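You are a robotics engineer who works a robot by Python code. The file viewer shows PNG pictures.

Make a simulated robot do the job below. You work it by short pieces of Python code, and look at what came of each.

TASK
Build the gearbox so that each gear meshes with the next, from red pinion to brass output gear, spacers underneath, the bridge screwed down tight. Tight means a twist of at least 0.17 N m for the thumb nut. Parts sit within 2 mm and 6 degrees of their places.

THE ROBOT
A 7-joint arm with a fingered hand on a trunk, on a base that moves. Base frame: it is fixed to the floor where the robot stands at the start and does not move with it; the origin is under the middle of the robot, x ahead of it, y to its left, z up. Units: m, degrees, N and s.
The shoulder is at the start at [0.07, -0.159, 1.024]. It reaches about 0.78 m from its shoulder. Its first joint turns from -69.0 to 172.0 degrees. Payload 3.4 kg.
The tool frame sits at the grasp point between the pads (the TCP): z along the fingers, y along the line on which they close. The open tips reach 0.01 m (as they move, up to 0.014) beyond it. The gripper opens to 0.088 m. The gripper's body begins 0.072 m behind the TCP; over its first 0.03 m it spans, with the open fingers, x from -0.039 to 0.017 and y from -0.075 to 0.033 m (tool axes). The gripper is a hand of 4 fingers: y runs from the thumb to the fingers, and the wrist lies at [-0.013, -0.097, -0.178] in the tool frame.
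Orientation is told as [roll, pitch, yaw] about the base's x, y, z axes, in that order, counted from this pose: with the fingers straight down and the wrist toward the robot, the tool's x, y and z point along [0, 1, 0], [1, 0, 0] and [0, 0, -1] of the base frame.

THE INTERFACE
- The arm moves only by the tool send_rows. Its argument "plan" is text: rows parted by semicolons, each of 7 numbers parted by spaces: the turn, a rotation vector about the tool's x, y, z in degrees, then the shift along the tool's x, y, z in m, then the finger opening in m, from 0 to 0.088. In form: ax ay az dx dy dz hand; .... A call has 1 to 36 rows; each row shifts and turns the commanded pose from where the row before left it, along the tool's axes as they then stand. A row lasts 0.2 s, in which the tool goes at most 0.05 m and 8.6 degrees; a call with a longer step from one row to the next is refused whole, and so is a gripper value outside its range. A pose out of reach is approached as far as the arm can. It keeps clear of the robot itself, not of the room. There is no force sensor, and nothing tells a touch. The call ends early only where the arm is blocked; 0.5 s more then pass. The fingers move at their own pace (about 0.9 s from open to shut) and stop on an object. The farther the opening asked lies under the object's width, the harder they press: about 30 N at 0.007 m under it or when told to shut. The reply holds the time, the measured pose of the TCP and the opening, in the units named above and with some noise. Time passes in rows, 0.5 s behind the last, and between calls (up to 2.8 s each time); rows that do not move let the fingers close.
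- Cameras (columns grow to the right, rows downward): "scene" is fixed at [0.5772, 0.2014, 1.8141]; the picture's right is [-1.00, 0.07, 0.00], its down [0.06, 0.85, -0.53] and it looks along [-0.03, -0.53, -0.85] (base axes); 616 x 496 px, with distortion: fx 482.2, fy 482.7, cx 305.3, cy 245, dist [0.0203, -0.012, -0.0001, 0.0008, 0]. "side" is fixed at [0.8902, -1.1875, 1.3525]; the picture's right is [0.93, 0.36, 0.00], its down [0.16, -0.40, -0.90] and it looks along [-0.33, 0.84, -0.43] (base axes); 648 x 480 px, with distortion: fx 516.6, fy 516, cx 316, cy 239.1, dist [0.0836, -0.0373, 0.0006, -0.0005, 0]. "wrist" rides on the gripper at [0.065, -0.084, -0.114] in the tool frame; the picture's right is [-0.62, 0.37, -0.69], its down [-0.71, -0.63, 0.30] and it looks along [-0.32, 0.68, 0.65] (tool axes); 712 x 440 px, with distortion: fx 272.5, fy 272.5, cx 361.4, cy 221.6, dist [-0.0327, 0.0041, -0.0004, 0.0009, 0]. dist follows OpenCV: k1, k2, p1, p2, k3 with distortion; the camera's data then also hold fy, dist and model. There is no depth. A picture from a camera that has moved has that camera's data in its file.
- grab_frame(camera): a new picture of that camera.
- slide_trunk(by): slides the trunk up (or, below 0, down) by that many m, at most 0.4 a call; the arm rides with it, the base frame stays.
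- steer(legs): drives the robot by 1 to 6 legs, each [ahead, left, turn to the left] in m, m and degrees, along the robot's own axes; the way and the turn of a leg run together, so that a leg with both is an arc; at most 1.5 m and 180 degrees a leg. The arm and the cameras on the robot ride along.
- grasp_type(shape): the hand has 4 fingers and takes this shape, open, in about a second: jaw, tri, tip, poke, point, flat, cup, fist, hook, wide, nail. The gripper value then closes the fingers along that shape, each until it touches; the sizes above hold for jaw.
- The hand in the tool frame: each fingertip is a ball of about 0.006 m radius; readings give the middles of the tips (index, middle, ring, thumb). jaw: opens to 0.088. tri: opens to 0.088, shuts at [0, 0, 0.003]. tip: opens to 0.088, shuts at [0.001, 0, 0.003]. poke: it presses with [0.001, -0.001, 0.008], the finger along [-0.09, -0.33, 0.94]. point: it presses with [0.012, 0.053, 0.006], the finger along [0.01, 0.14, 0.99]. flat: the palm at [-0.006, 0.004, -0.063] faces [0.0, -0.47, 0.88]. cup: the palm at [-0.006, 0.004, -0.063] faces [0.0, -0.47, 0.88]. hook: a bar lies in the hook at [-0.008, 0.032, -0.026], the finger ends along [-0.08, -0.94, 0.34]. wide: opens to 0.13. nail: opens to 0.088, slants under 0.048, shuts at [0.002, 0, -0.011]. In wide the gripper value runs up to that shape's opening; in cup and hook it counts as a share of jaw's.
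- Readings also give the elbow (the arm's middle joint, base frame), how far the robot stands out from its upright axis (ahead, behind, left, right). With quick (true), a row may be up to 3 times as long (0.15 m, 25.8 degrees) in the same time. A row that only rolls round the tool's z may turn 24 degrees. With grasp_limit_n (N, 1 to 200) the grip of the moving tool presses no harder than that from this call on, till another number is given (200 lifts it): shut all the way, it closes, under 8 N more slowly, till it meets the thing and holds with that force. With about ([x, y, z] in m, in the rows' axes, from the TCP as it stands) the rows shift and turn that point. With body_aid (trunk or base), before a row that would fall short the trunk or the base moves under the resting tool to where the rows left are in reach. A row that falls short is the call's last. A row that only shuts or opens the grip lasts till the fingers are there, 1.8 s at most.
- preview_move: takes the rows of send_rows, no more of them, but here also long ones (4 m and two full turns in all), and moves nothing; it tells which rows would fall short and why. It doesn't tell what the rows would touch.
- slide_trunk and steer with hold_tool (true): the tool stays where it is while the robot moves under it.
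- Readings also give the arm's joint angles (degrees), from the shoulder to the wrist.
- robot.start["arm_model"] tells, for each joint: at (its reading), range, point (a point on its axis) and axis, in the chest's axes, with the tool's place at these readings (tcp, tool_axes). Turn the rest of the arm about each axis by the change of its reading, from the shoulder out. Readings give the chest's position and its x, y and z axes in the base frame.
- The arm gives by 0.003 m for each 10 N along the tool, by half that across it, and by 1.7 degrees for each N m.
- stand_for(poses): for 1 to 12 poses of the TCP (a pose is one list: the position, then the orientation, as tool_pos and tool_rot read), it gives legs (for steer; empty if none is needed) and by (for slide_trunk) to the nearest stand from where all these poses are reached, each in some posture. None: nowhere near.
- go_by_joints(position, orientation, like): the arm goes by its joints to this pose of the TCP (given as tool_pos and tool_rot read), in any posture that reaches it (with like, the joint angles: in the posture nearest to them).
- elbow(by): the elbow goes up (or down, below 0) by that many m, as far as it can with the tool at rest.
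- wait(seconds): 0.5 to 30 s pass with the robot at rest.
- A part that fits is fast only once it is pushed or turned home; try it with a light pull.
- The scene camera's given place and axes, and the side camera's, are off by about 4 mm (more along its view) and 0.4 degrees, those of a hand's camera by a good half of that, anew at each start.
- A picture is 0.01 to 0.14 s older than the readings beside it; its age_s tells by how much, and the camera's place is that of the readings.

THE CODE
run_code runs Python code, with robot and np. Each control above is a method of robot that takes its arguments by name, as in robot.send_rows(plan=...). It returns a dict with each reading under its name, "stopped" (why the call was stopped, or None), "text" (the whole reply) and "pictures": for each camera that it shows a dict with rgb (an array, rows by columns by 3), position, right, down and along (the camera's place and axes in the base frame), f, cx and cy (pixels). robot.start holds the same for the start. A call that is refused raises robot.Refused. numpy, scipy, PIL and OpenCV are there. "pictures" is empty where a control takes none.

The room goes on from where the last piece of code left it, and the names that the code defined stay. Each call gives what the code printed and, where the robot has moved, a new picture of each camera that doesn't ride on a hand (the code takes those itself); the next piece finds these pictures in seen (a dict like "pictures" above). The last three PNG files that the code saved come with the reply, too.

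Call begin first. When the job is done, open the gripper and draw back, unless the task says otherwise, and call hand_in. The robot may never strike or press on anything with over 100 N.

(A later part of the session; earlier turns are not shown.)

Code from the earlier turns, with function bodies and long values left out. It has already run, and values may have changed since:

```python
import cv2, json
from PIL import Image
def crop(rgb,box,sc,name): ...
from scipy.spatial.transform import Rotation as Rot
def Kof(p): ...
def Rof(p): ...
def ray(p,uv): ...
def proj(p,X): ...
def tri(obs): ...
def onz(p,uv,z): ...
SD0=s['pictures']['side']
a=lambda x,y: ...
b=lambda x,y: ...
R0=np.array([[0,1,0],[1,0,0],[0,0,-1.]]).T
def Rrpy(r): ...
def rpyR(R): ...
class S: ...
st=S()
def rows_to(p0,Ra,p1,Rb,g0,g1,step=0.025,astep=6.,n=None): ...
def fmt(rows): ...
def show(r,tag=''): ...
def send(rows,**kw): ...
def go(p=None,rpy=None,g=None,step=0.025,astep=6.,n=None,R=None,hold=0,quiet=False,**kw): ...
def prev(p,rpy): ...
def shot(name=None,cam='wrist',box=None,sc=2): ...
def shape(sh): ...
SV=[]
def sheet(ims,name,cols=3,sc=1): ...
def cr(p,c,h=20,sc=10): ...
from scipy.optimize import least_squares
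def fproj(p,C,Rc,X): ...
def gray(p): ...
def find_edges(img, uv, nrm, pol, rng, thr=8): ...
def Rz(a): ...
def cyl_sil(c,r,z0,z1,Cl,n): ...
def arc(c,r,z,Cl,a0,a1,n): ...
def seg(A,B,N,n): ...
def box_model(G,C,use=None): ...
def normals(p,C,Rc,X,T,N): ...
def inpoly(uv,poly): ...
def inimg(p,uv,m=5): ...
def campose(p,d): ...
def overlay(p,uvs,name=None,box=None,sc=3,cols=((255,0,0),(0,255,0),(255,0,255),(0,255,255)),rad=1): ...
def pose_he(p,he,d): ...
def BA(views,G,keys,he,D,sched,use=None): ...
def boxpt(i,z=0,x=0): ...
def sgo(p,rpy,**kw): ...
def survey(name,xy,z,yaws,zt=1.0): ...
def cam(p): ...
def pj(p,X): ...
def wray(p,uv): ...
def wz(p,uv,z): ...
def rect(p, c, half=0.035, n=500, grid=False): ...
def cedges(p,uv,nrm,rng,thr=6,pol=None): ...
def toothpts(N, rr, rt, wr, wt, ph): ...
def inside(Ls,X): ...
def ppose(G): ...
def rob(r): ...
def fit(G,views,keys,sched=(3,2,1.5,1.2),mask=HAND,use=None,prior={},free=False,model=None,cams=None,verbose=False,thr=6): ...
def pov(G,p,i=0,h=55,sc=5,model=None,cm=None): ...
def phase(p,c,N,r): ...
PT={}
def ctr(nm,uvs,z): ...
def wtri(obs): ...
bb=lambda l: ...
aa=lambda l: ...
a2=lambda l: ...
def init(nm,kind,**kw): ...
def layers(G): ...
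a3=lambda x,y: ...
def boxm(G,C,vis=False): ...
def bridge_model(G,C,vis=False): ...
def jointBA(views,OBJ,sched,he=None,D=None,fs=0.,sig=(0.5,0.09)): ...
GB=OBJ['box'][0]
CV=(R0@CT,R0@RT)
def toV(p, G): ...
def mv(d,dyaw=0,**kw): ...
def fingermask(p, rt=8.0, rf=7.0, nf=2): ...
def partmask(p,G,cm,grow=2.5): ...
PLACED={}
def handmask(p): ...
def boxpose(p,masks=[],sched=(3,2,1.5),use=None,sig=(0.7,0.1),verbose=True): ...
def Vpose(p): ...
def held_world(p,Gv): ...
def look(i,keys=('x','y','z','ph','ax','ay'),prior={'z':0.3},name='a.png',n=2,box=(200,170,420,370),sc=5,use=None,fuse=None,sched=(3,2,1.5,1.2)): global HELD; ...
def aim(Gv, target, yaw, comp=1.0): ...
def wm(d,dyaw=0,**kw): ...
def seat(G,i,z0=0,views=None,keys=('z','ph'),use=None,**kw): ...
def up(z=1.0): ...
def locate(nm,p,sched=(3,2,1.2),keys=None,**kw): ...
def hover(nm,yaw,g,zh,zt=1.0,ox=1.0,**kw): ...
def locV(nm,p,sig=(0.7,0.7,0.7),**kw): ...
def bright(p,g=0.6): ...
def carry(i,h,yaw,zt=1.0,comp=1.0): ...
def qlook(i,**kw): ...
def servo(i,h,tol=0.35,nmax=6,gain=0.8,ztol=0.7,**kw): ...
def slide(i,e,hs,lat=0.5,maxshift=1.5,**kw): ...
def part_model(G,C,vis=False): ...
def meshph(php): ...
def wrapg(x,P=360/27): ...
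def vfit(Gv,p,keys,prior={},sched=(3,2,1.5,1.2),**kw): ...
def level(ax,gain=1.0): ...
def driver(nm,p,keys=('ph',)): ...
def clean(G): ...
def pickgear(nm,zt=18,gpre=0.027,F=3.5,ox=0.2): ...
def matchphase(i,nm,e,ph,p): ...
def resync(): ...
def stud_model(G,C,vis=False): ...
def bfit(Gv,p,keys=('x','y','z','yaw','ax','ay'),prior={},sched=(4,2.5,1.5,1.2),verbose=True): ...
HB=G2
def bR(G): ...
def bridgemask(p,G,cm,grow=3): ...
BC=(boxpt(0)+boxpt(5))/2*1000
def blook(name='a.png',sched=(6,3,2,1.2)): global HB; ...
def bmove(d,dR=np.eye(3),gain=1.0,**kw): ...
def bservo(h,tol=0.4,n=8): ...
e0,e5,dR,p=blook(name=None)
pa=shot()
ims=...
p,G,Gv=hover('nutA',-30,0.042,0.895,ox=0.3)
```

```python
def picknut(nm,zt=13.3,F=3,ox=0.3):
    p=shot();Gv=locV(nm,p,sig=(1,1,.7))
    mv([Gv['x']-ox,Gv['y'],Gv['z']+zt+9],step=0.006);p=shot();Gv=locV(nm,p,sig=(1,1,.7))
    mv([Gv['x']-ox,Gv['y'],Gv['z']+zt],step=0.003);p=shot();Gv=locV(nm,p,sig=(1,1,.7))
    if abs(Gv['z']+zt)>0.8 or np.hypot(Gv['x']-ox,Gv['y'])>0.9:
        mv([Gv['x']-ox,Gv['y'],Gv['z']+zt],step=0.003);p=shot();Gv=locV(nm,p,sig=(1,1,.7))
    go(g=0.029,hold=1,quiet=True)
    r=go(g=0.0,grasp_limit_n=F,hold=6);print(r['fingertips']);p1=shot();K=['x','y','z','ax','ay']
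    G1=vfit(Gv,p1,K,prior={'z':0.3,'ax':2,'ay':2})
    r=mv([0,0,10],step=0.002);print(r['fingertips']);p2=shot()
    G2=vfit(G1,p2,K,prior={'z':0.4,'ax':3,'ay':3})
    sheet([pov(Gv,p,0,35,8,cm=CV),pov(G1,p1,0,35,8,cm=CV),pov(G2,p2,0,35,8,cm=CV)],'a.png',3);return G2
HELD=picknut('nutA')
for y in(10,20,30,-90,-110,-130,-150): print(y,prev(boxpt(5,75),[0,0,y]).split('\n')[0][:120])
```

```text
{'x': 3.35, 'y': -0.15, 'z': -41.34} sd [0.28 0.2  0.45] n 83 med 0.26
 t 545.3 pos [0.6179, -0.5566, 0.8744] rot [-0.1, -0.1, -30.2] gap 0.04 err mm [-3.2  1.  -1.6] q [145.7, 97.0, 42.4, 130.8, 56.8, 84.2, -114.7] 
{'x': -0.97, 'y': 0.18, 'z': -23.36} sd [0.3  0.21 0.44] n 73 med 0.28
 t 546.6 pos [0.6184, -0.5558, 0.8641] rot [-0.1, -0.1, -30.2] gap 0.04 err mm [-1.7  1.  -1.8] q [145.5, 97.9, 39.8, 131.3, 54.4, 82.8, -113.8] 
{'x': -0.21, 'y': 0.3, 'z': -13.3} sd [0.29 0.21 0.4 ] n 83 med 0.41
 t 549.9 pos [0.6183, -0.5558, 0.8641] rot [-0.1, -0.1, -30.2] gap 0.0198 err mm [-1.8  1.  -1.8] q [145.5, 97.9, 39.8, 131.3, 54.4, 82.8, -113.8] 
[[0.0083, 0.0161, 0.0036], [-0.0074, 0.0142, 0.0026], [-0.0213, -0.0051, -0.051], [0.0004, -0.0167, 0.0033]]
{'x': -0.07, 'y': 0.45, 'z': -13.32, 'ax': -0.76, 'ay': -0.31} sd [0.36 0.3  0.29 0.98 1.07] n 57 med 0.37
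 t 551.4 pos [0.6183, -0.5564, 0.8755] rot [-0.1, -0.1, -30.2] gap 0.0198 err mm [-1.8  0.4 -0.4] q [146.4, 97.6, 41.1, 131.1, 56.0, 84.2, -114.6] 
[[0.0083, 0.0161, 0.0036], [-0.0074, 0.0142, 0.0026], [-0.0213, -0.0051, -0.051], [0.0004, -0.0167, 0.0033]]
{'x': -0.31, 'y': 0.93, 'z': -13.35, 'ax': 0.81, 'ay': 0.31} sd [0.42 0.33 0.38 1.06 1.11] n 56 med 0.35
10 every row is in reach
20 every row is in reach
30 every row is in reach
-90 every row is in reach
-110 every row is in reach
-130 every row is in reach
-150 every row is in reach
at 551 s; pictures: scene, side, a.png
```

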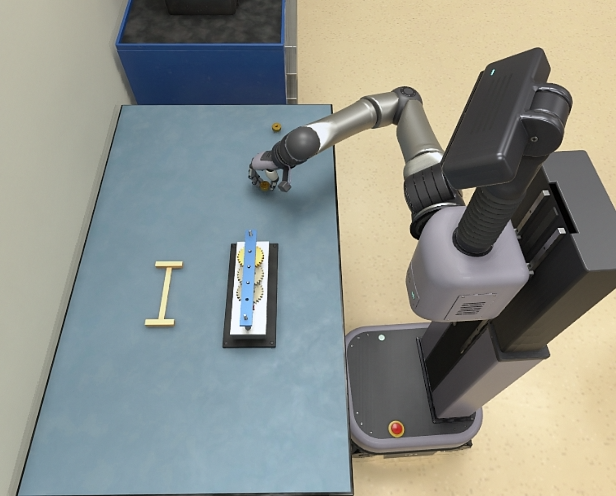

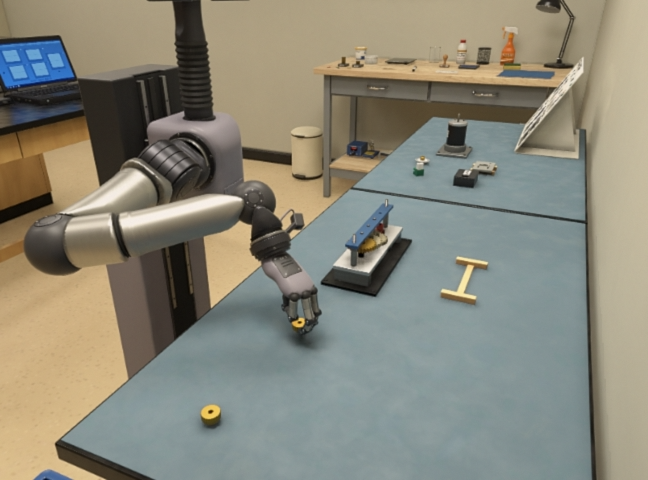

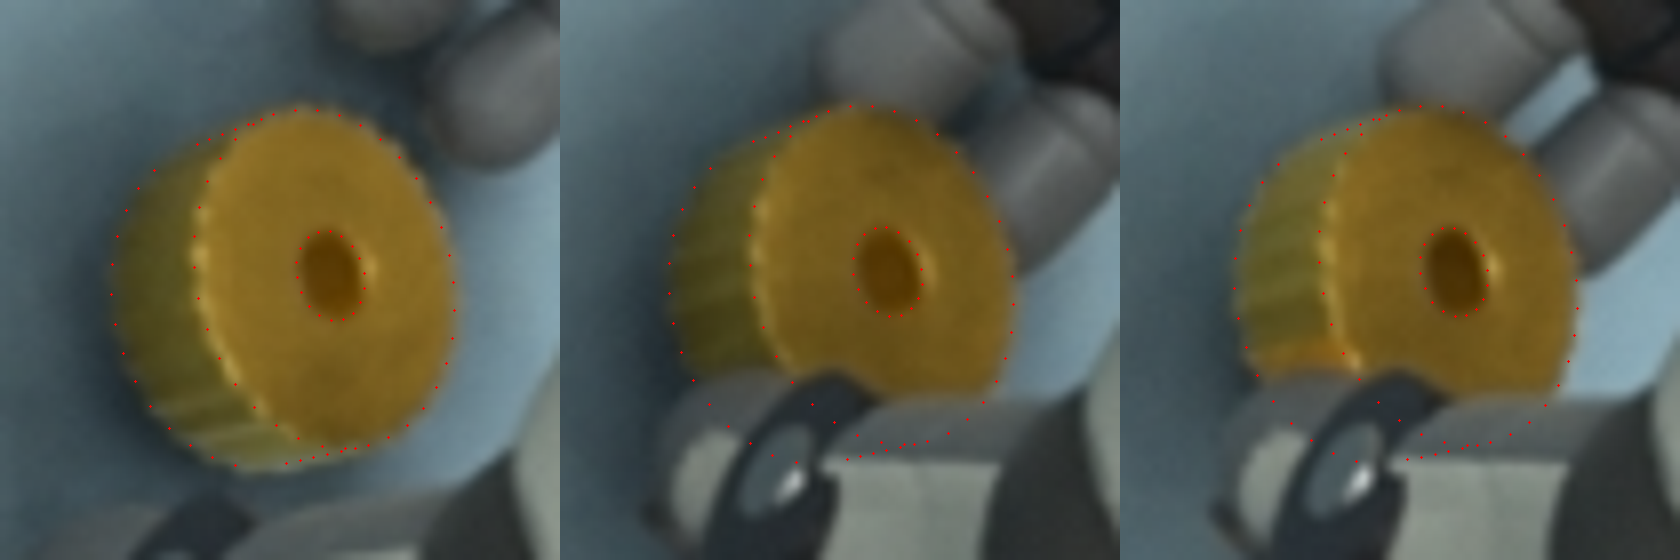

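```python
def boxpose(p,masks=[],sched=(3,2,1.5),use=None,sig=(0.8,0.12),verbose=True):
    p.pop('C',None);C0,Rc0=cam(p);d=np.zeros(6)
    po=lambda d:(C0+d[:3]/1000,Rot.from_rotvec(np.radians(d[3:])).as_matrix()@Rc0)
    hm=handmask(p);c=fproj(p,*CV,p['tips']@R0.T)[3];hm[0]=cv2.convexHull(np.r_[hm[0],[c+[20,28],c+[45,35]]].astype(np.float32)).reshape(-1,2)
    mb=hm+list(masks);ms=list(mb)
    for G in PLACED.values():
        if G['kind']=='bridge': ms+=bridgemask(p,G,(C0,Rc0))
        else:
            m=partmask(p,G,(C0,Rc0),3);ms+=m
            if G['kind']=='nut': mb+=m
    def good(X,uv,C,Rc,ms):
        Xc=(X-C)@Rc;ok=inimg(p,uv)&(Xc[:,2]>0.03)&(np.hypot(Xc[:,0],Xc[:,1])<1.7*Xc[:,2])
        for m in ms: ok&=~inpoly(uv,np.array(m,np.float32))
        return ok
    for rng in sched:
        C,Rc=po(d);X,T,N,pol,bi,tag=box_model(GB,C,use);uv,n=normals(p,C,Rc,X,T,N);uv=np.clip(uv,-2000,2000)
        e,ok,gm=find_edges(gray(p),uv,n,pol,rng,thr=12);ok&=good(X,uv,C,Rc,ms)&np.isin(tag,['pl','s0','s5','b0','b5'])
        X2,T2,N2,pol2,tag2,v2=bridge_model(PLACED['bridge'],C);uv2,n2=normals(p,C,Rc,X2,T2,N2);uv2=np.clip(uv2,-2000,2000)
        e2,ok2,gm=cedges(p,uv2,n2,rng,6,pol2);ok2&=good(X2,uv2,C,Rc,mb)&np.isin(tag2,['out','h1'])
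        XX=np.r_[X[ok],X2[ok2]];ee=np.r_[e[ok],e2[ok2]];nn=np.r_[n[ok],n2[ok2]];bb_=np.r_[bi[ok]*0.35,np.zeros(ok2.sum())]
        o=least_squares(lambda d:np.r_[rob((((fproj(p,*po(d),XX)-ee)*nn).sum(1)+bb_)/0.3),d/([sig[0]]*3+[sig[1]]*3)],d,max_nfev=15);d=o.x
    p['C'],p['Rc']=po(d);p['buv']=fproj(p,p['C'],p['Rc'],XX)
    if verbose: print('boxpose d',np.round(d,2),'n',ok.sum(),ok2.sum(),'med %.2f'%np.median(np.abs(o.fun)))
HELD['ax']=HELD['ay']=0;HELD['x']=-0.1;HELD['y']=0.6
carry(5,72,20,zt=1.0)
NP=dict(prior={'z':0.3,'ax':(0,1.5),'ay':(0,1.5)},box=(130,60,450,380),sc=3)
e,ax,ph,p=look(5,**NP)
e,ax,ph,p=servo(5,66,**dict(NP,box=(240,190,420,350),sc=6))
```

```text
t 557.5 pos [0.6499, -0.3702, 0.9735] rot [0.3, -0.1, 19.9] gap 0.0198 err mm [-0.7  1.1 -1.8] q [141.0, 66.5, 60.2, 123.8, 93.9, 63.9, -142.7] 
{'x': -0.16, 'y': 0.97, 'z': -13.33, 'ax': 1.18, 'ay': 0.12} sd [0.32 0.24 0.29 0.74 0.79] n 57 med 0.30
boxpose d [ 0.26 -0.43 -0.06  0.06 -0.01  0.05] n 86 112 med 0.29
bottom rel. shaft foot [-0.85  0.68 69.74] tilt xy deg [ 0.48 -1.45] ph 19.94
  e [-0.84  0.7  69.7 ] tilt [ 0.5 -1.5] ph 19.9 | inhand [ -0.18   0.98 -13.31   1.21   0.15] gap 0.0198
  e [ 0.04  0.56 67.42] tilt [ 0.4 -1.5] ph 19.9 | inhand [ -0.16   0.97 -13.3    1.17   0.1 ] gap 0.0198
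  e [-1.11 -0.49 66.36] tilt [ 0.4 -1.7] ph 19.9 | inhand [ -0.22   0.83 -13.26   1.35  -0.02] gap 0.0199
  e [-0.53  0.34 66.29] tilt [ 0.4 -1.7] ph 19.9 | inhand [ -0.25   0.7  -13.23   1.42  -0.02] gap 0.0199
  e [-0.38  0.4  66.03] tilt [ 0.5 -1.6] ph 19.9 | inhand [ -0.26   0.72 -13.21   1.34   0.02] gap 0.0202
  e [ 0.84  0.56 66.4 ] tilt [ 0.6 -1.6] ph 20.0 | inhand [ -0.29   0.96 -13.2    1.37   0.24] gap 0.0201
  e [-0.82 -0.41 65.68] tilt [ 0.6 -1.6] ph 19.9 | inhand [ -0.33   0.99 -13.17   1.36   0.22] gap 0.0201
at 562 s; pictures: scene, side, a.png
```

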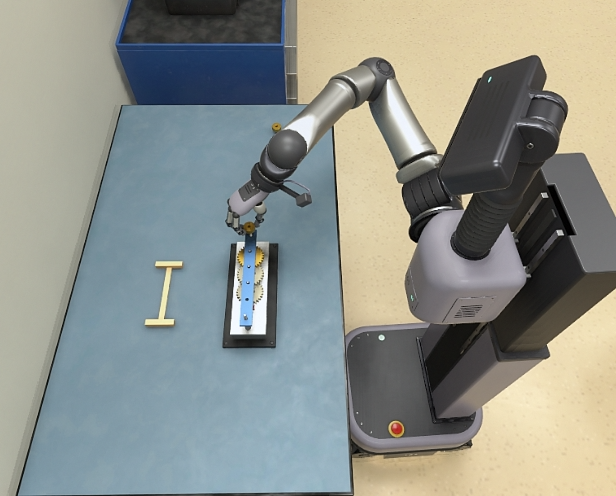

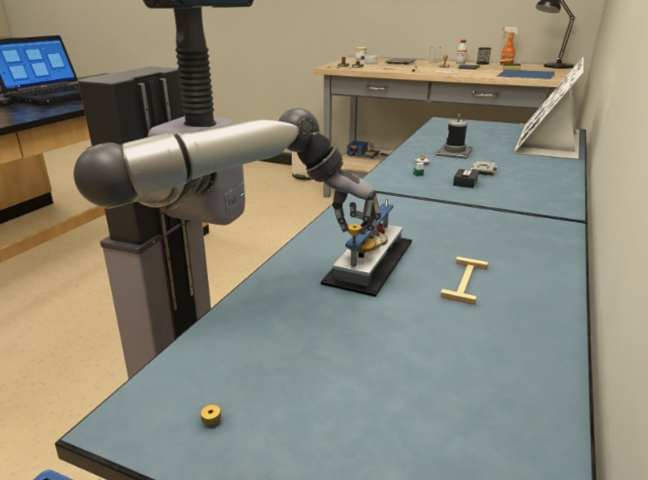

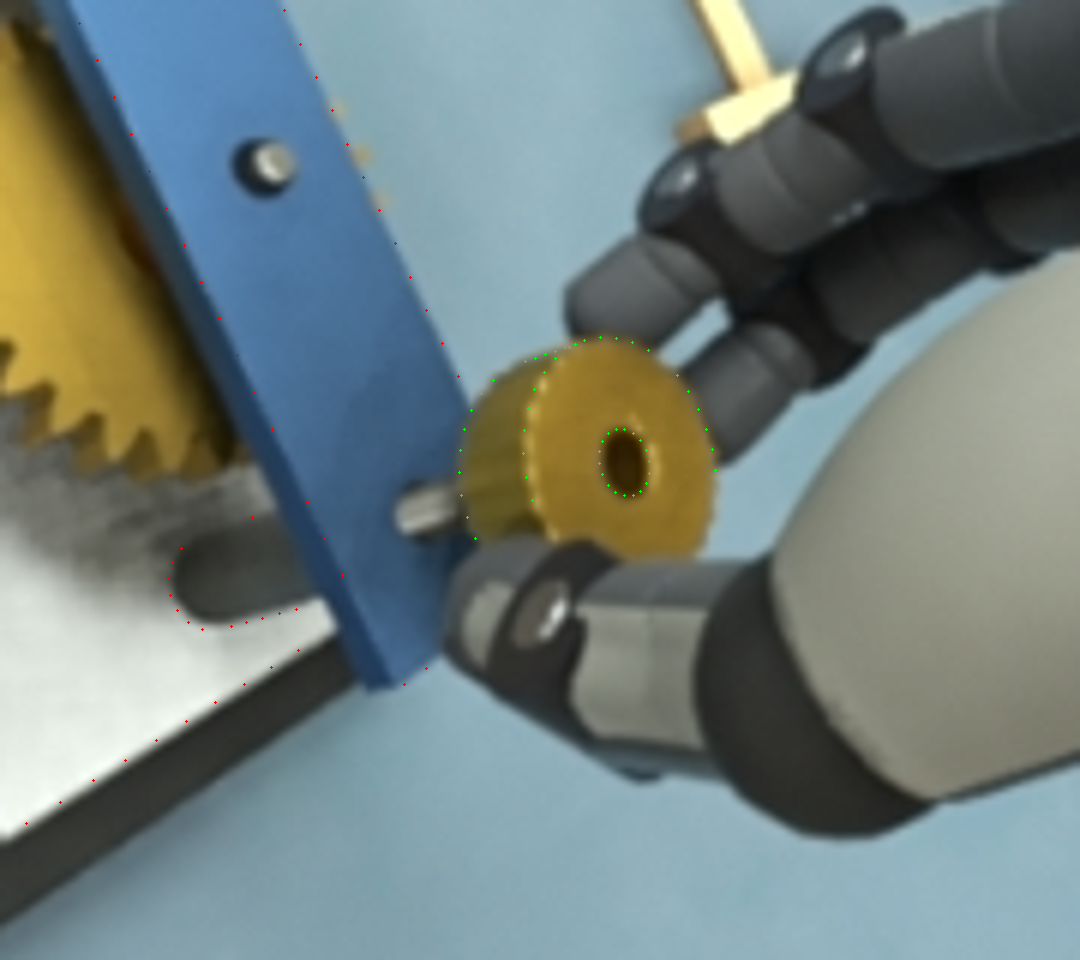

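```python
NP=dict(prior={'z':0.3,'ax':(0,1.5),'ay':(0,1.5)},box=(240,190,420,350),sc=6)
def topuv(G,p): Rp,O=ppose(G);return fproj(p,*CV,((O+Rp@[0,0,G['h2']])/1000)[None])[0]
def nlook(i,**kw):
    e,ax,ph,p=qlook(i,**dict(NP,**kw));t=Vpose(p)[0]-boxpt(i)*1000;print('      top uv',np.round(topuv(HELD,p),2),'tcp',np.round(t,2));return e,ax,p,t
BI=np.array([-0.4,0.25])
u0=topuv(HELD,p)
for k in range(7):
    wm([*(0.5*(BI-e[:2])),-1.0],quiet=True,step=0.001);e,ax,p,t=nlook(5)
    if topuv(HELD,p)[0]-u0[0]>1.2: break
```

```text
e [-0.4  -0.48 64.85] tilt [ 0.7 -1.6] ph 20.0 | inhand [ -0.38   0.99 -13.14   1.32   0.35] gap 0.0201
      top uv [343.6 266.6] tcp [ 0.28 -1.38 77.98]
  e [ 0.01  0.4  63.83] tilt [ 1.1 -1.8] ph 20.0 | inhand [ -0.46   1.03 -13.14   1.62   0.63] gap 0.0201
      top uv [343.65 266.65] tcp [ 0.78 -0.51 76.96]
  e [-0.08  0.45 63.17] tilt [ 1.4 -1.5] ph 19.9 | inhand [ -0.64   0.99 -13.15   1.57   0.96] gap 0.0201
      top uv [343.6  266.81] tcp [ 0.85 -0.35 76.31]
  e [ 0.08  0.46 61.77] tilt [ 1.  -1.7] ph 20.0 | inhand [ -0.52   1.02 -13.13   1.48   0.56] gap 0.0201
      top uv [343.58 266.72] tcp [ 0.9  -0.43 74.89]
  e [-0.64  0.5  60.09] tilt [ 0.7 -1.4] ph 20.0 | inhand [ -0.52   0.98 -13.11   1.16   0.36] gap 0.0201
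      top uv [343.51 266.73] tcp [ 0.16 -0.34 73.19]
  e [-1.06 -0.11 59.66] tilt [ 0.7 -1.4] ph 20.0 | inhand [ -0.53   1.04 -13.08   1.21   0.42] gap 0.0201
      top uv [343.5  266.66] tcp [-0.22 -1.   72.73]
  e [-0.56  0.23 58.8 ] tilt [ 1.3 -2.3] ph 19.9 | inhand [ -0.54   1.27 -13.08   2.23   0.69] gap 0.0201
      top uv [343.58 266.62] tcp [ 0.37 -0.87 71.87]
at 568 s; pictures: scene, side, a.png
```

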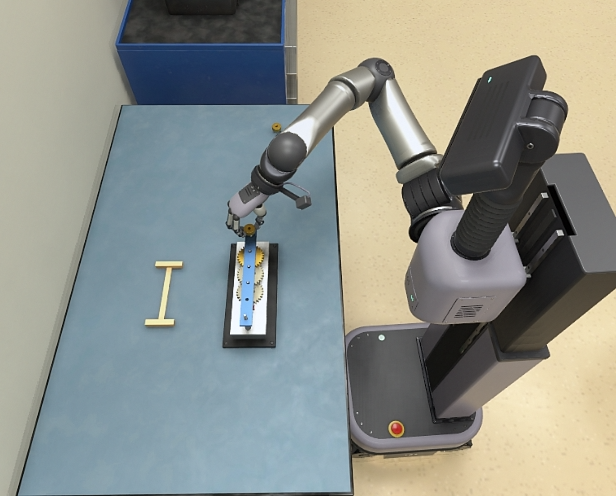

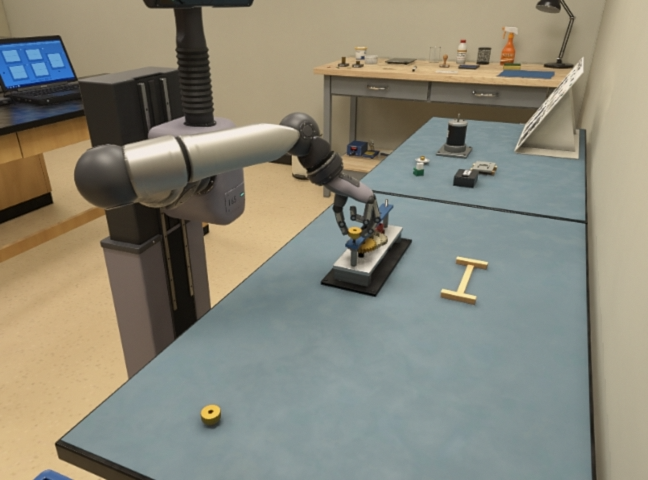

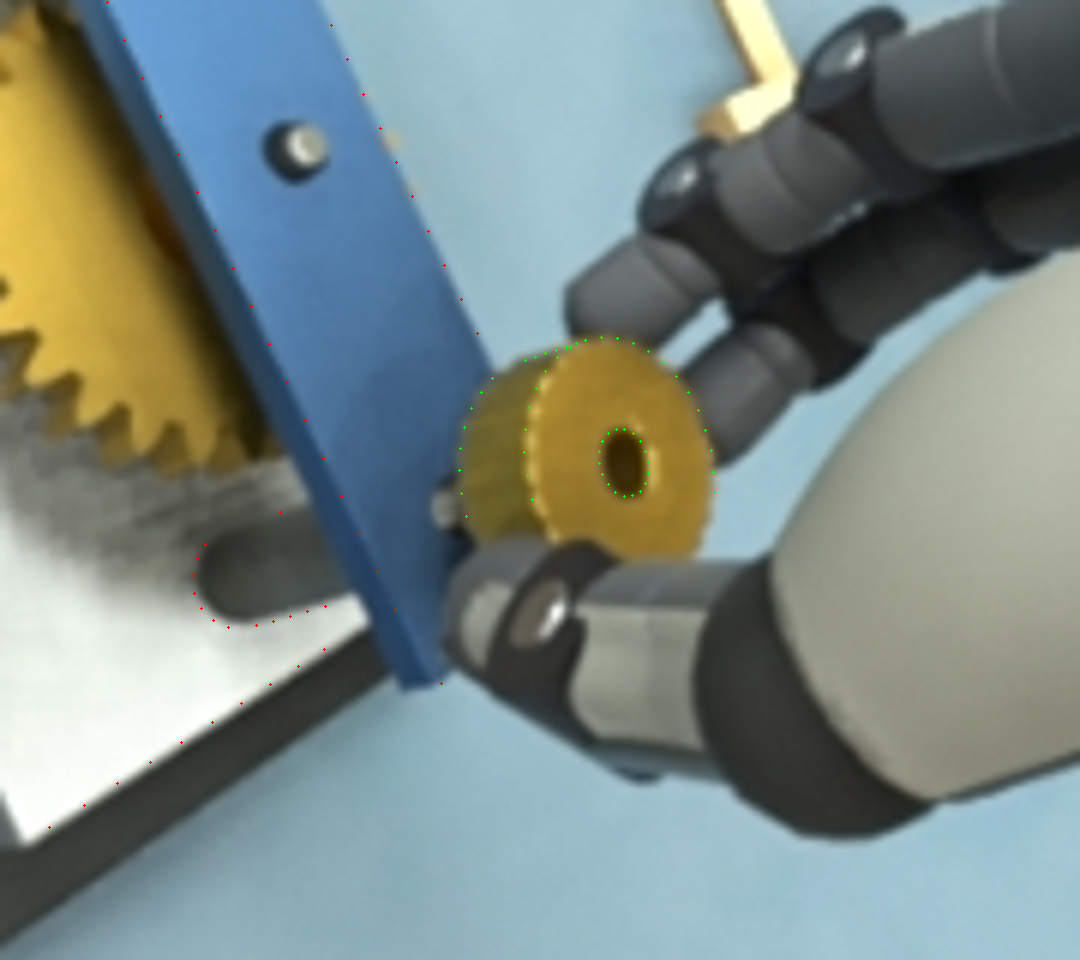

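```python
for k in range(9):
    wm([*(0.3*(BI-e[:2])),-1.0],quiet=True,step=0.001);e,ax,p,t=nlook(5)
    if topuv(HELD,p)[0]-u0[0]>0.8: break
```

```text
e [-0.44  0.48 57.21] tilt [ 1.6 -2.8] ph 20.0 | inhand [ -0.58   1.45 -13.06   2.77   0.76] gap 0.0201
      top uv [343.52 266.6 ] tcp [ 0.58 -0.78 70.26]
  e [-0.55  0.5  57.13] tilt [ 1.7 -2.8] ph 20.0 | inhand [ -0.64   1.52 -13.06   2.86   0.81] gap 0.0201
      top uv [343.45 266.62] tcp [ 0.56 -0.81 70.18]
  e [-0.46  0.53 56.07] tilt [ 1.6 -2.6] ph 20.0 | inhand [ -0.71   1.45 -13.04   2.64   0.88] gap 0.0201
      top uv [343.44 266.7 ] tcp [ 0.69 -0.68 69.1 ]
  e [-0.48  0.61 55.65] tilt [ 1.5 -2.7] ph 20.0 | inhand [ -0.72   1.48 -13.02   2.65   0.69] gap 0.0201
      top uv [343.39 266.73] tcp [ 0.69 -0.63 68.66]
  e [-0.87  0.63 53.81] tilt [ 1.7 -3. ] ph 20.0 | inhand [ -0.76   2.01 -12.98   3.07   0.69] gap 0.0201
      top uv [342.92 266.26] tcp [ 0.52 -1.09 66.77]
  e [-1.14  0.64 53.32] tilt [-0.6  0.2] ph 19.9 | inhand [ -0.88   1.64 -12.92  -0.73  -0.38] gap 0.0202
      top uv [341.98 266.03] tcp [ 0.24 -0.69 66.24]
  e [-0.61  0.54 52.75] tilt [-0.9  0.2] ph 19.9 | inhand [ -0.95   1.16 -12.79  -0.78  -0.62] gap 0.0206
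      top uv [342.58 266.71] tcp [ 0.66 -0.3  65.54]
  e [-0.01  0.49 52.12] tilt [-1.2  0.1] ph 19.9 | inhand [ -0.14   1.24 -12.65  -0.81  -0.83] gap 0.0207
      top uv [343.2  265.55] tcp [ 0.52 -0.72 64.76]
  e [ 0.46  0.41 51.66] tilt [-1.3  0.2] ph 19.9 | inhand [  0.44   1.4  -12.46  -0.98  -1.  ] gap 0.0207
      top uv [343.58 264.54] tcp [ 0.52 -1.13 64.12]
at 576 s; pictures: scene, side, a.png
```

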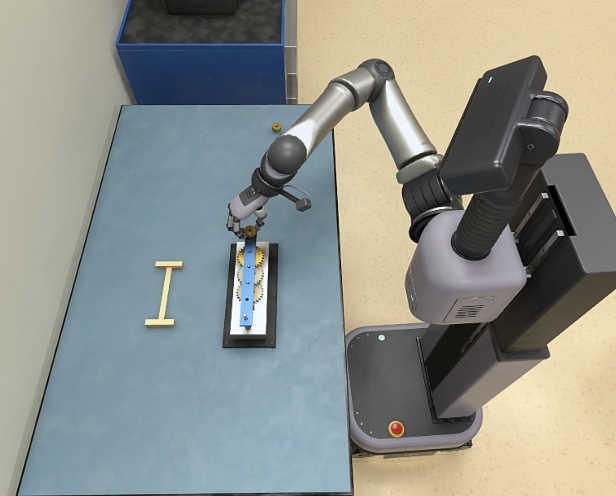

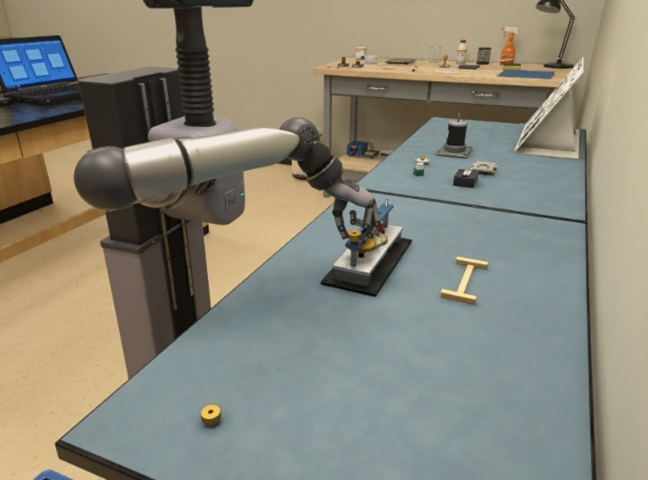

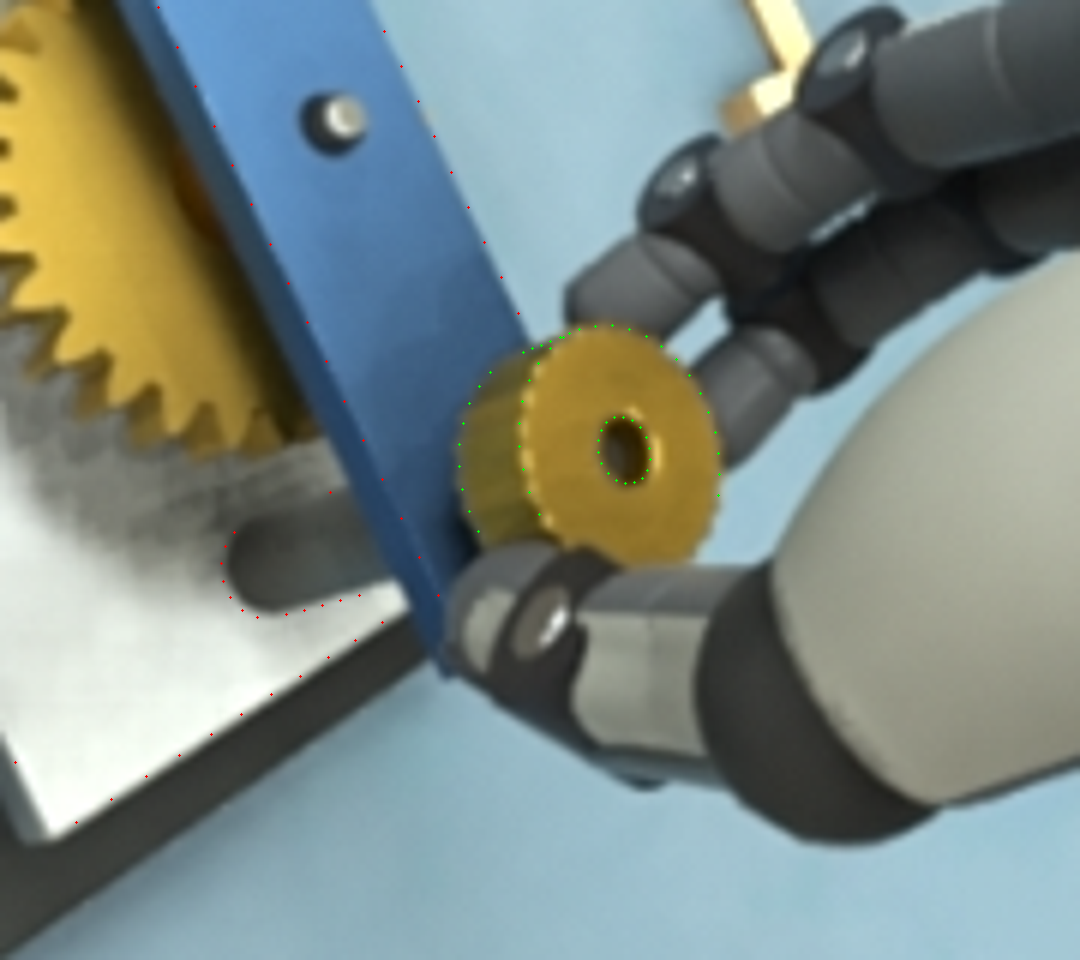

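```python
NUT=dict(clean(PT['nutA']),ax=0,ay=0)
def nutz(i,z0,name=None,quiet=False):
    p=shot();G=dict(NUT);G.update(zip('xyz',boxpt(i,z0)*1000))
    boxpose(p,partmask(p,G,cam(p),4),verbose=False)
    hm=fingermask(p)
    G=fit(G,[p],['z'],(3,2,1.2),mask=hm);G2=fit(G,[p],['x','y'],(1.5,1.2),mask=hm)
    t=Vpose(p)[0]-boxpt(i)*1000;z=G['z']-GB['z']
    if not quiet: print('  yaw %.0f nut z %.2f'%(rpyR(st.R)[2],z),'dxy',np.round([G2['x']-G['x'],G2['y']-G['y']],2),'tcp',np.round(t,2),'gap',st.last['finger_gap'],'n',G['_n'],len(p['buv']),'q',st.last['joint angles'])
    if name: Image.fromarray(pov(G,p,0,70,5)).save(name)
    p['G']=G;return z,t,p
OV=np.array([-0.2,0.7,0])
def turn(dy,dz=0,d=(0,0),astep=8,hold=2,**kw):
    Rv=st.R@R0.T;o=Rv@OV/1000;Rn=Rz(np.radians(dy))
    return go(st.p+o-Rn@o+[d[0]/1000,d[1]/1000,dz/1000],R=Rn@st.R,astep=astep,hold=hold,quiet=True,**kw)
z,t,p=nutz(5,52.7);ims=[pov(p['G'],p,0,60,4)]
for k in range(4):
    o=(st.R@R0.T)@OV
    turn(-40,-0.1,-0.6*(t+o)[:2]);z,t,p=nutz(5,z);ims.append(pov(p['G'],p,0,60,4))
sheet(ims,'a.png',3)
```

```text
yaw 20 nut z 51.60 dxy [0.19 0.48] tcp [ 0.53 -1.13 64.1 ] gap 0.0207 n 57 188 q [139.4, 67.5, 58.4, 125.2, 90.8, 61.7, -141.7]
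  yaw -20 nut z 51.57 dxy [0.32 0.4 ] tcp [-0.08 -1.8  64.3 ] gap 0.0186 n 56 106 q [141.4, 54.3, 57.2, 127.2, 81.4, 80.0, -91.3]
  yaw -60 nut z 51.69 dxy [ 0.55 -0.07] tcp [-0.45 -1.41 63.83] gap 0.0186 n 52 88 q [139.6, 37.8, 56.0, 116.9, 93.4, 96.5, -54.8]
  yaw -100 nut z 51.15 dxy [ 0.3  -0.18] tcp [-0.83 -0.13 62.7 ] gap 0.0186 n 53 49 q [141.1, 22.2, 45.3, 99.8, 117.2, 101.7, -28.9]
  yaw -140 nut z 50.46 dxy [ 0.01 -0.09] tcp [ 0.04  0.06 61.73] gap 0.0185 n 54 78 q [137.7, 15.8, 36.9, 83.1, 139.7, 107.6, -4.9]
at 582 s; pictures: scene, side, a.png
```

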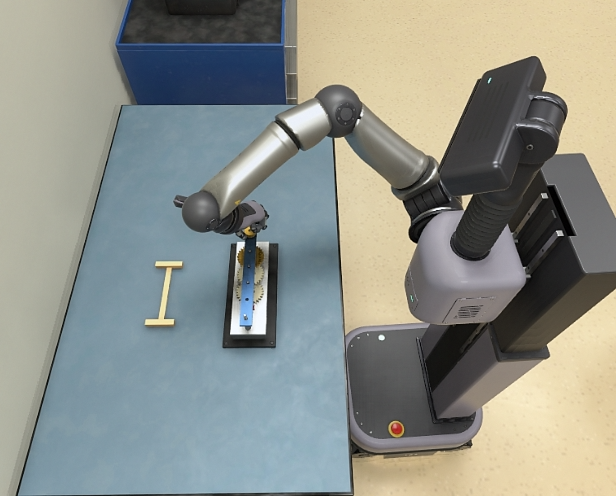

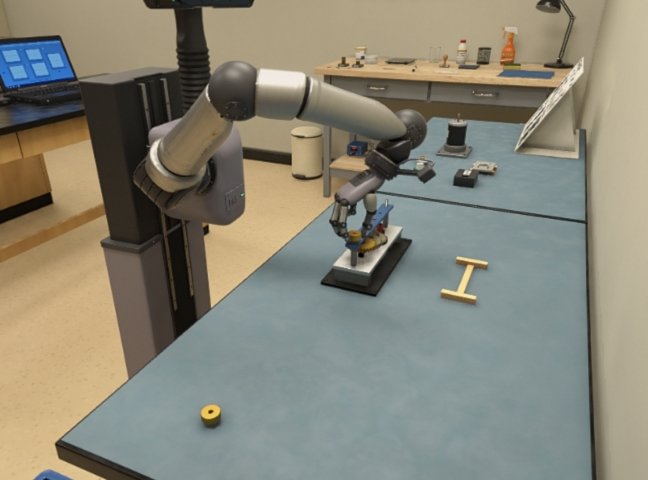

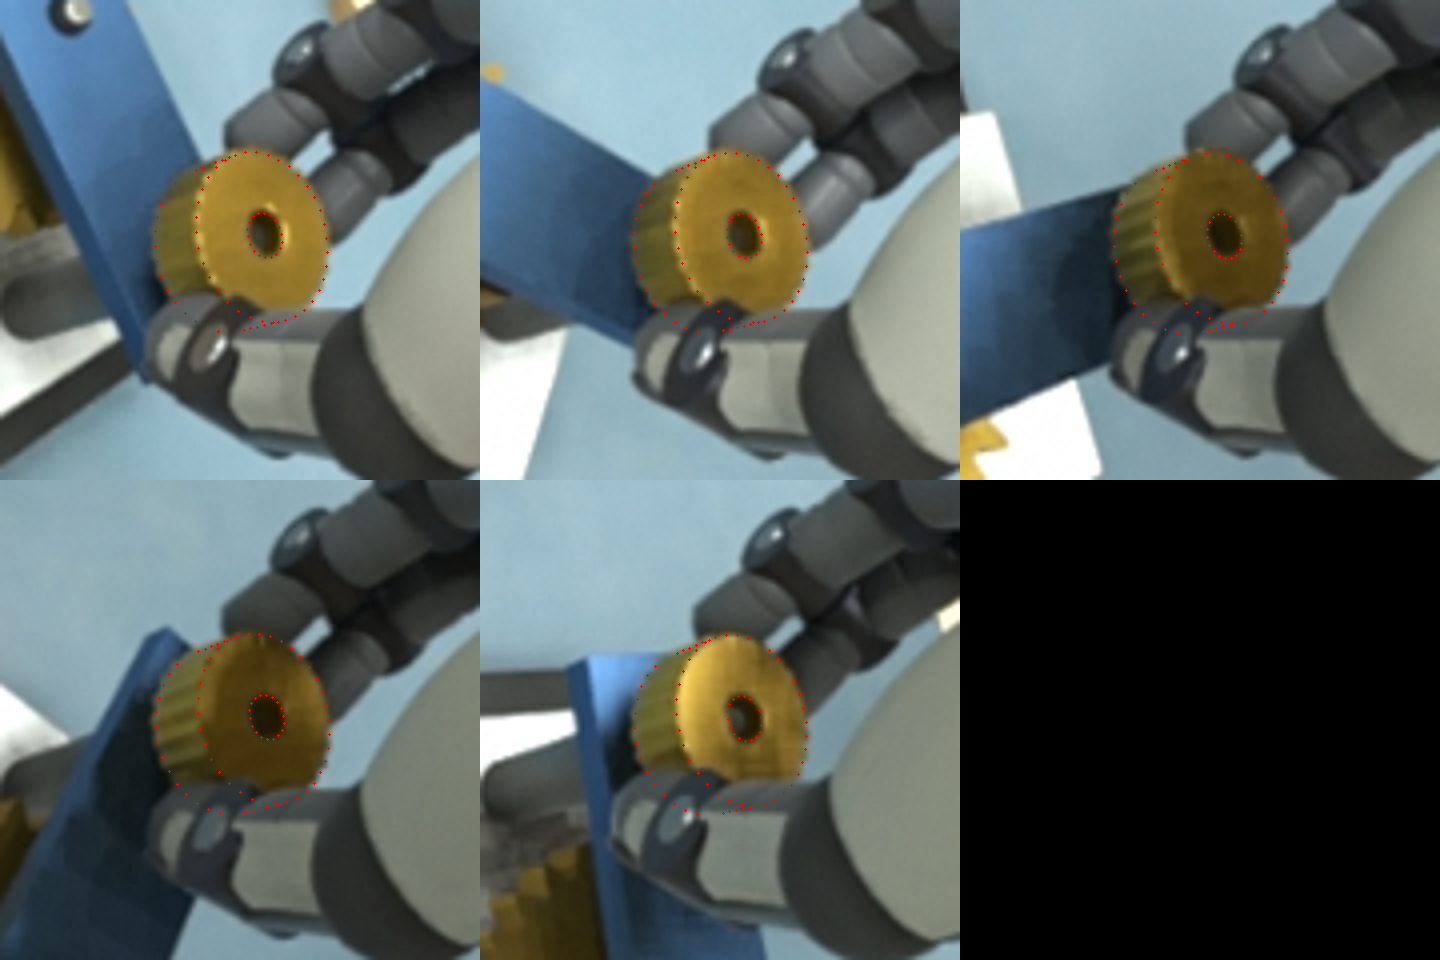

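```python
def recenter(i,z,zt=13.3,tol=0.7,n=3):
    for k in range(n):
        z,t,p=nutz(i,z,quiet=True);o=(st.R@R0.T)@OV;d=-(t+o);d[2]=z+zt-t[2]
        if np.hypot(d[0],d[1])<tol and abs(d[2])<0.7: break
        go(st.p+0.8*d/1000,hold=1,quiet=True,step=0.002)
    z,t,p=nutz(i,z);return z,t,p
def stroke(i,z,sweep=160,F=3,dz=-0.3):
    go(g=0.0,grasp_limit_n=F,hold=4,quiet=True)
    turn(-sweep/2,dz/2,hold=0);turn(-sweep/2,dz/2,hold=1)
    nutz(i,z)
    go(g=0.036,hold=1,quiet=True)
    turn(sweep/2,hold=0);turn(sweep/2)
    return recenter(i,z)
go(g=0.036,hold=1,quiet=True);turn(80,1,hold=0);turn(80)
z,t,p=recenter(5,51);ims=[pov(p['G'],p,0,60,4)]
for k in range(2):
    z,t,p=stroke(5,z);ims.append(pov(p['G'],p,0,60,4))
sheet(ims,'a.png',3)
```

```text
yaw 20 nut z 51.18 dxy [0.07 0.28] tcp [ 0.12 -0.51 64.13] gap 0.0346 n 66 186 q [151.8, 63.1, 44.1, 125.3, 94.6, 55.5, -141.5]
  yaw -140 nut z 50.08 dxy [0.02 0.04] tcp [-0.86  0.22 63.39] gap 0.019 n 54 77 q [138.7, 15.4, 35.9, 83.6, 140.7, 106.9, -5.6]
  yaw 20 nut z 50.83 dxy [0.03 0.19] tcp [ 0.6  -0.52 64.57] gap 0.0356 n 69 186 q [151.8, 62.9, 44.3, 125.3, 94.4, 55.5, -141.4]
  yaw -140 nut z 49.68 dxy [ 0.01 -0.04] tcp [-0.54 -0.4  63.39] gap 0.0188 n 54 75 q [138.5, 15.4, 35.9, 83.3, 140.7, 107.1, -5.5]
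  yaw 20 nut z 50.39 dxy [0.08 0.29] tcp [ 0.63 -0.38 64.28] gap 0.0341 n 64 188 q [151.6, 63.0, 44.4, 125.3, 94.3, 55.6, -141.4]
at 617 s; pictures: scene, side, a.png
```

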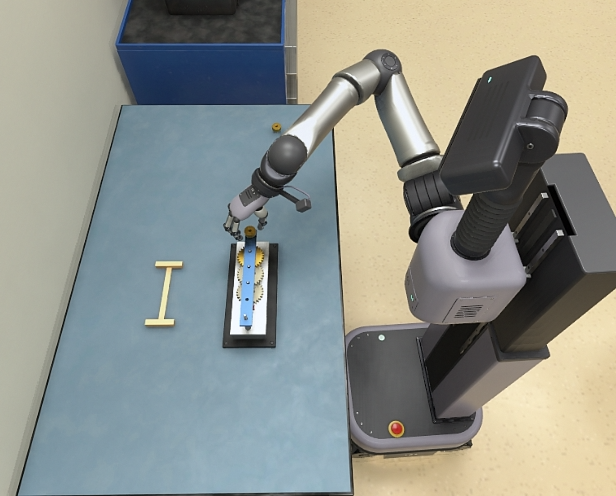

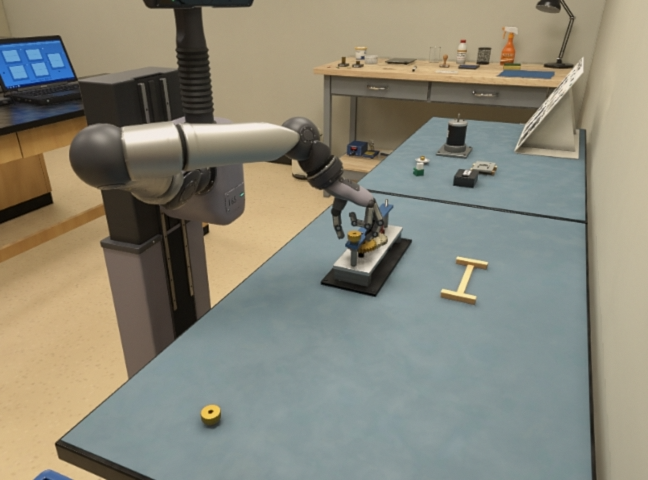

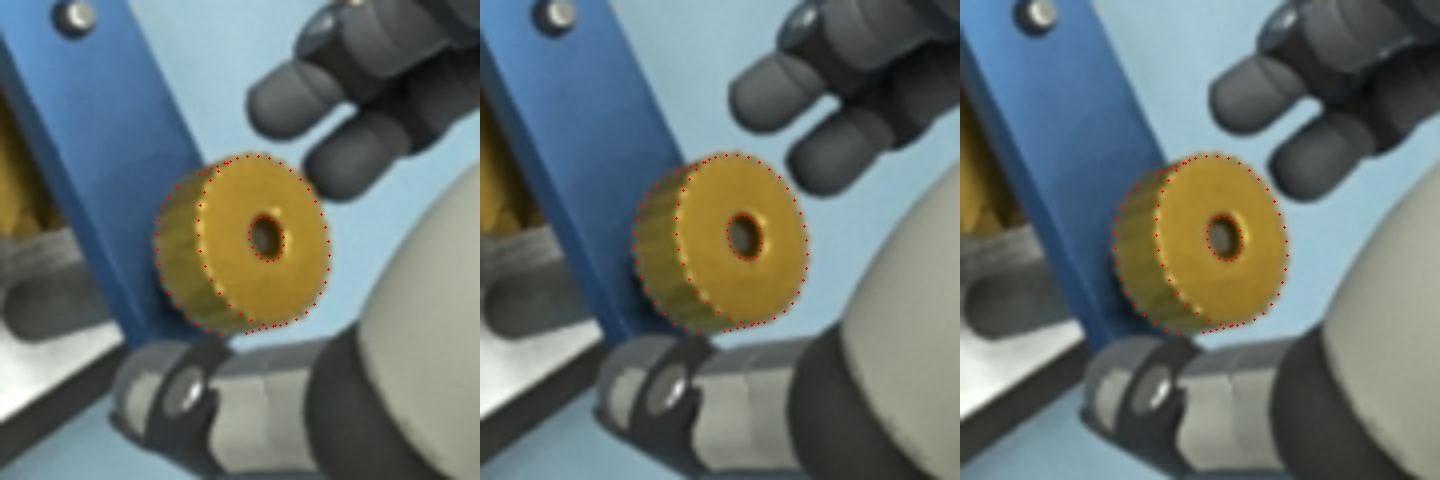

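```python
zs=[z]
for k in range(9):
    z,t,p=stroke(5,z);zs.append(z)
    if zs[-2]-zs[-1]<0.15: break
print(np.round(zs,2));Image.fromarray(pov(p['G'],p,0,70,5)).save('a.png')
```

```text
yaw -140 nut z 49.27 dxy [0.02 0.01] tcp [-0.85 -0.84 61.94] gap 0.0181 n 57 77 q [138.2, 15.7, 36.1, 83.4, 140.4, 107.1, -5.6]
  yaw 20 nut z 49.90 dxy [0.04 0.28] tcp [ 0.49 -0.27 63.48] gap 0.035 n 68 187 q [151.6, 63.4, 44.2, 125.8, 93.7, 55.3, -141.2]
  yaw -140 nut z 48.96 dxy [0.02 0.09] tcp [-0.63 -0.45 61.49] gap 0.0191 n 54 76 q [138.1, 15.7, 36.2, 83.4, 140.3, 107.1, -5.3]
  yaw 20 nut z 49.43 dxy [0.09 0.3 ] tcp [ 0.86 -0.43 62.88] gap 0.0347 n 69 190 q [151.4, 63.2, 44.4, 125.5, 93.9, 55.5, -141.2]
  yaw -140 nut z 48.30 dxy [-0.   -0.16] tcp [-1.17 -0.47 60.93] gap 0.0171 n 57 75 q [138.1, 15.7, 36.2, 83.6, 140.4, 107.0, -5.1]
  yaw 20 nut z 49.06 dxy [0.02 0.21] tcp [-0.1  -1.03 62.4 ] gap 0.0353 n 73 190 q [151.7, 63.6, 44.1, 125.9, 93.6, 55.4, -141.4]
  yaw -140 nut z 48.17 dxy [0.01 0.03] tcp [-1.44 -0.09 60.9 ] gap 0.0179 n 54 77 q [137.8, 16.2, 36.9, 83.7, 139.9, 107.4, -4.7]
  yaw 20 nut z 48.75 dxy [0.09 0.33] tcp [-0.18 -0.51 62.51] gap 0.0364 n 66 190 q [151.0, 63.5, 45.0, 125.7, 93.6, 55.9, -141.2]
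  yaw -140 nut z 47.50 dxy [0.02 0.02] tcp [-1.07  0.57 59.95] gap 0.0179 n 54 76 q [137.9, 16.0, 36.8, 83.7, 139.9, 107.1, -4.8]
  yaw 20 nut z 48.38 dxy [0.11 0.37] tcp [ 0.49 -0.09 61.61] gap 0.035 n 62 185 q [151.0, 63.2, 44.8, 125.5, 93.9, 55.7, -141.2]
  yaw -140 nut z 47.11 dxy [0.02 0.05] tcp [-1.19  0.64 59.9 ] gap 0.0179 n 54 77 q [138.1, 16.0, 36.7, 84.0, 140.0, 106.9, -4.9]
  yaw 20 nut z 47.92 dxy [0.08 0.31] tcp [ 0.61 -0.44 61.1 ] gap 0.0359 n 63 183 q [151.0, 63.3, 44.5, 125.4, 93.9, 55.4, -141.5]
  yaw -140 nut z 47.23 dxy [ 0.01 -0.01] tcp [ 1.48 -2.16 60.43] gap 0.0158 n 47 73 q [137.0, 16.4, 37.4, 83.0, 139.2, 107.6, -4.8]
  yaw 20 nut z 47.54 dxy [0.   0.16] tcp [ 0.6  -1.24 60.58] gap 0.0362 n 73 185 q [150.5, 63.6, 44.8, 125.7, 93.2, 55.7, -141.1]
  yaw -140 nut z 47.04 dxy [ 0.01 -0.15] tcp [-0.31 -0.39 59.55] gap 0.0181 n 47 75 q [137.3, 16.3, 37.2, 83.5, 139.5, 107.2, -4.6]
  yaw 20 nut z 47.50 dxy [0.07 0.31] tcp [ 0.89 -0.73 60.35] gap 0.0345 n 66 185 q [150.7, 63.7, 44.6, 125.8, 93.0, 55.2, -141.1]
[50.39 49.9  49.43 49.06 48.75 48.38 47.92 47.54 47.5 ]
at 731 s; pictures: scene, side, a.png
```

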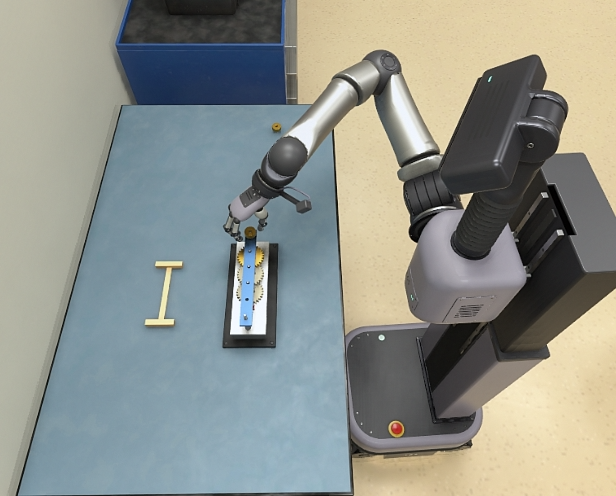

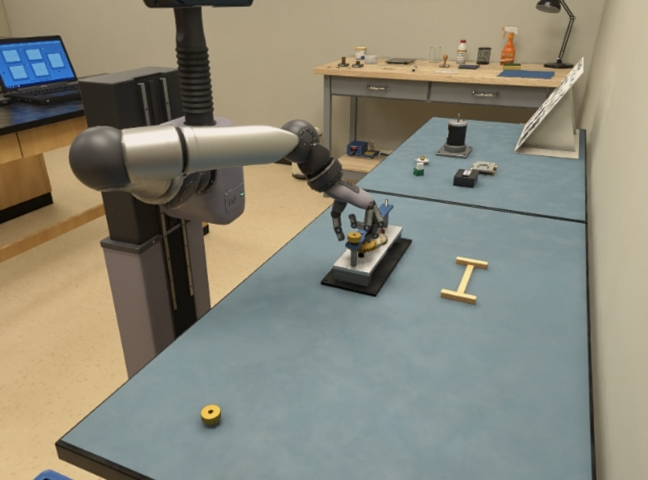

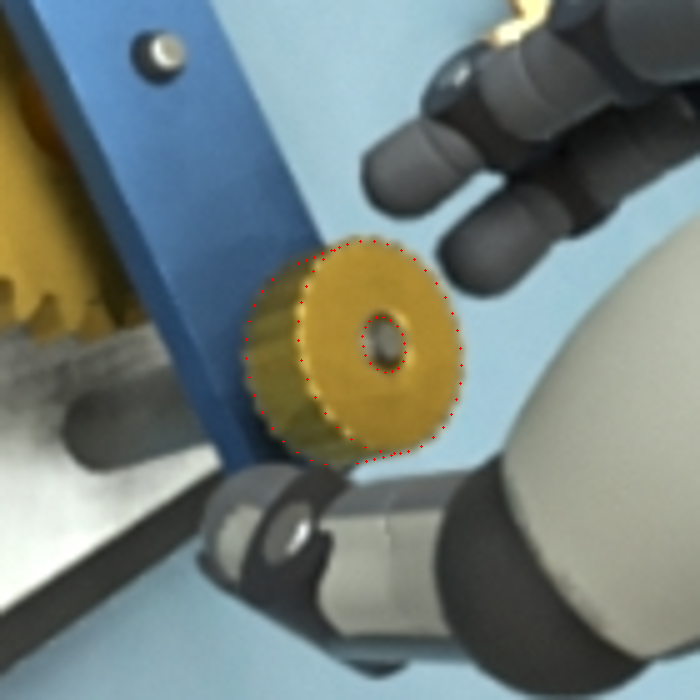

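```python
PLACED['nutA']=clean(p['G']);HELD=None
go(st.p+[0,0,0.045],step=0.008,quiet=True);up()
sgo([0.63,-0.58,1.0],[0,0,-35],quiet=True)
p,G,Gv=hover('nutB',-70,0.042,0.895,ox=0.3,sched=(4,2,1.2));PT['nutB']=clean(G)
HELD=picknut('nutB')
sgo([st.p[0],st.p[1],1.0],rpyR(st.R),quiet=True,step=0.012)
sgo([0.66,-0.5,1.005],[0,0,-20],quiet=True,step=0.02)
sgo([0.662,-0.18,1.005],[0,0,10],quiet=True,step=0.02)
for y in(40,50,60,70,-60,-75,-90,-105,-120): print(y,prev(boxpt(0,62),[0,0,y]).split('\n')[0][:120])
```

```text
t 740.2 pos [0.5821, -0.7614, 0.8968] rot [0.3, 0.0, -69.9] gap 0.0418 err mm [-0.9 -0.1  1.8] q [141.6, 103.7, 56.7, 105.0, 48.3, 95.8, -114.5] 
{'x': 583.73, 'y': -762.24} sd [0.06 0.08] n 80 med 0.27
in V {'x': 1.26, 'y': 1.36, 'z': -44.95}
{'x': 1.22, 'y': 1.47, 'z': -44.9} sd [0.27 0.19 0.45] n 83 med 0.26
 t 741.5 pos [0.5831, -0.7619, 0.874] rot [0.3, 0.0, -69.9] gap 0.0418 err mm [-1.5 -0.2  1.6] q [140.2, 104.6, 54.3, 105.0, 47.2, 92.5, -112.7] 
{'x': -0.83, 'y': -0.14, 'z': -23.0} sd [0.3  0.22 0.43] n 76 med 0.31
 t 742.8 pos [0.5823, -0.7611, 0.8641] rot [0.3, 0.0, -69.9] gap 0.0418 err mm [-1.8 -0.4  1.4] q [139.6, 105.2, 53.3, 105.5, 46.6, 91.4, -111.8] 
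{'x': 0.81, 'y': 0.32, 'z': -12.84} sd [0.31 0.22 0.4 ] n 83 med 0.42
 t 746.2 pos [0.5824, -0.761, 0.8642] rot [0.3, 0.0, -69.9] gap 0.0214 err mm [-1.7 -0.3  1.5] q [139.6, 105.2, 53.3, 105.5, 46.6, 91.4, -111.8] 
[[0.0072, 0.0163, 0.0026], [-0.0075, 0.0158, 0.0031], [-0.0208, -0.0046, -0.0507], [0.0001, -0.017, 0.0019]]
{'x': 0.06, 'y': 0.03, 'z': -12.83, 'ax': -0.3, 'ay': -0.88} sd [0.37 0.31 0.3  1.13 1.17] n 52 med 0.41
 t 747.7 pos [0.5828, -0.7604, 0.8754] rot [0.3, 0.1, -69.9] gap 0.0214 err mm [-1.3  0.3  2.7] q [140.1, 104.6, 54.5, 105.4, 47.3, 92.8, -112.6] 
[[0.0072, 0.0163, 0.0026], [-0.0075, 0.0158, 0.0031], [-0.0208, -0.0046, -0.0507], [0.0001, -0.017, 0.0019]]
{'x': 0.11, 'y': -0.02, 'z': -12.83, 'ax': -0.39, 'ay': -1.56} sd [0.45 0.35 0.39 1.25 1.29] n 50 med 0.31
40 every row is in reach
50 every row is in reach
60 every row is in reach
70 would fall short: row 8 (row 8: joint 7 at its end (1 is at the shoulder); short by 0.005 m and 6.0 degrees; another pos
-60 every row is in reach
-75 every row is in reach
-90 every row is in reach
-105 every row is in reach
-120 every row is in reach
at 758 s; pictures: scene, side, a.png
```

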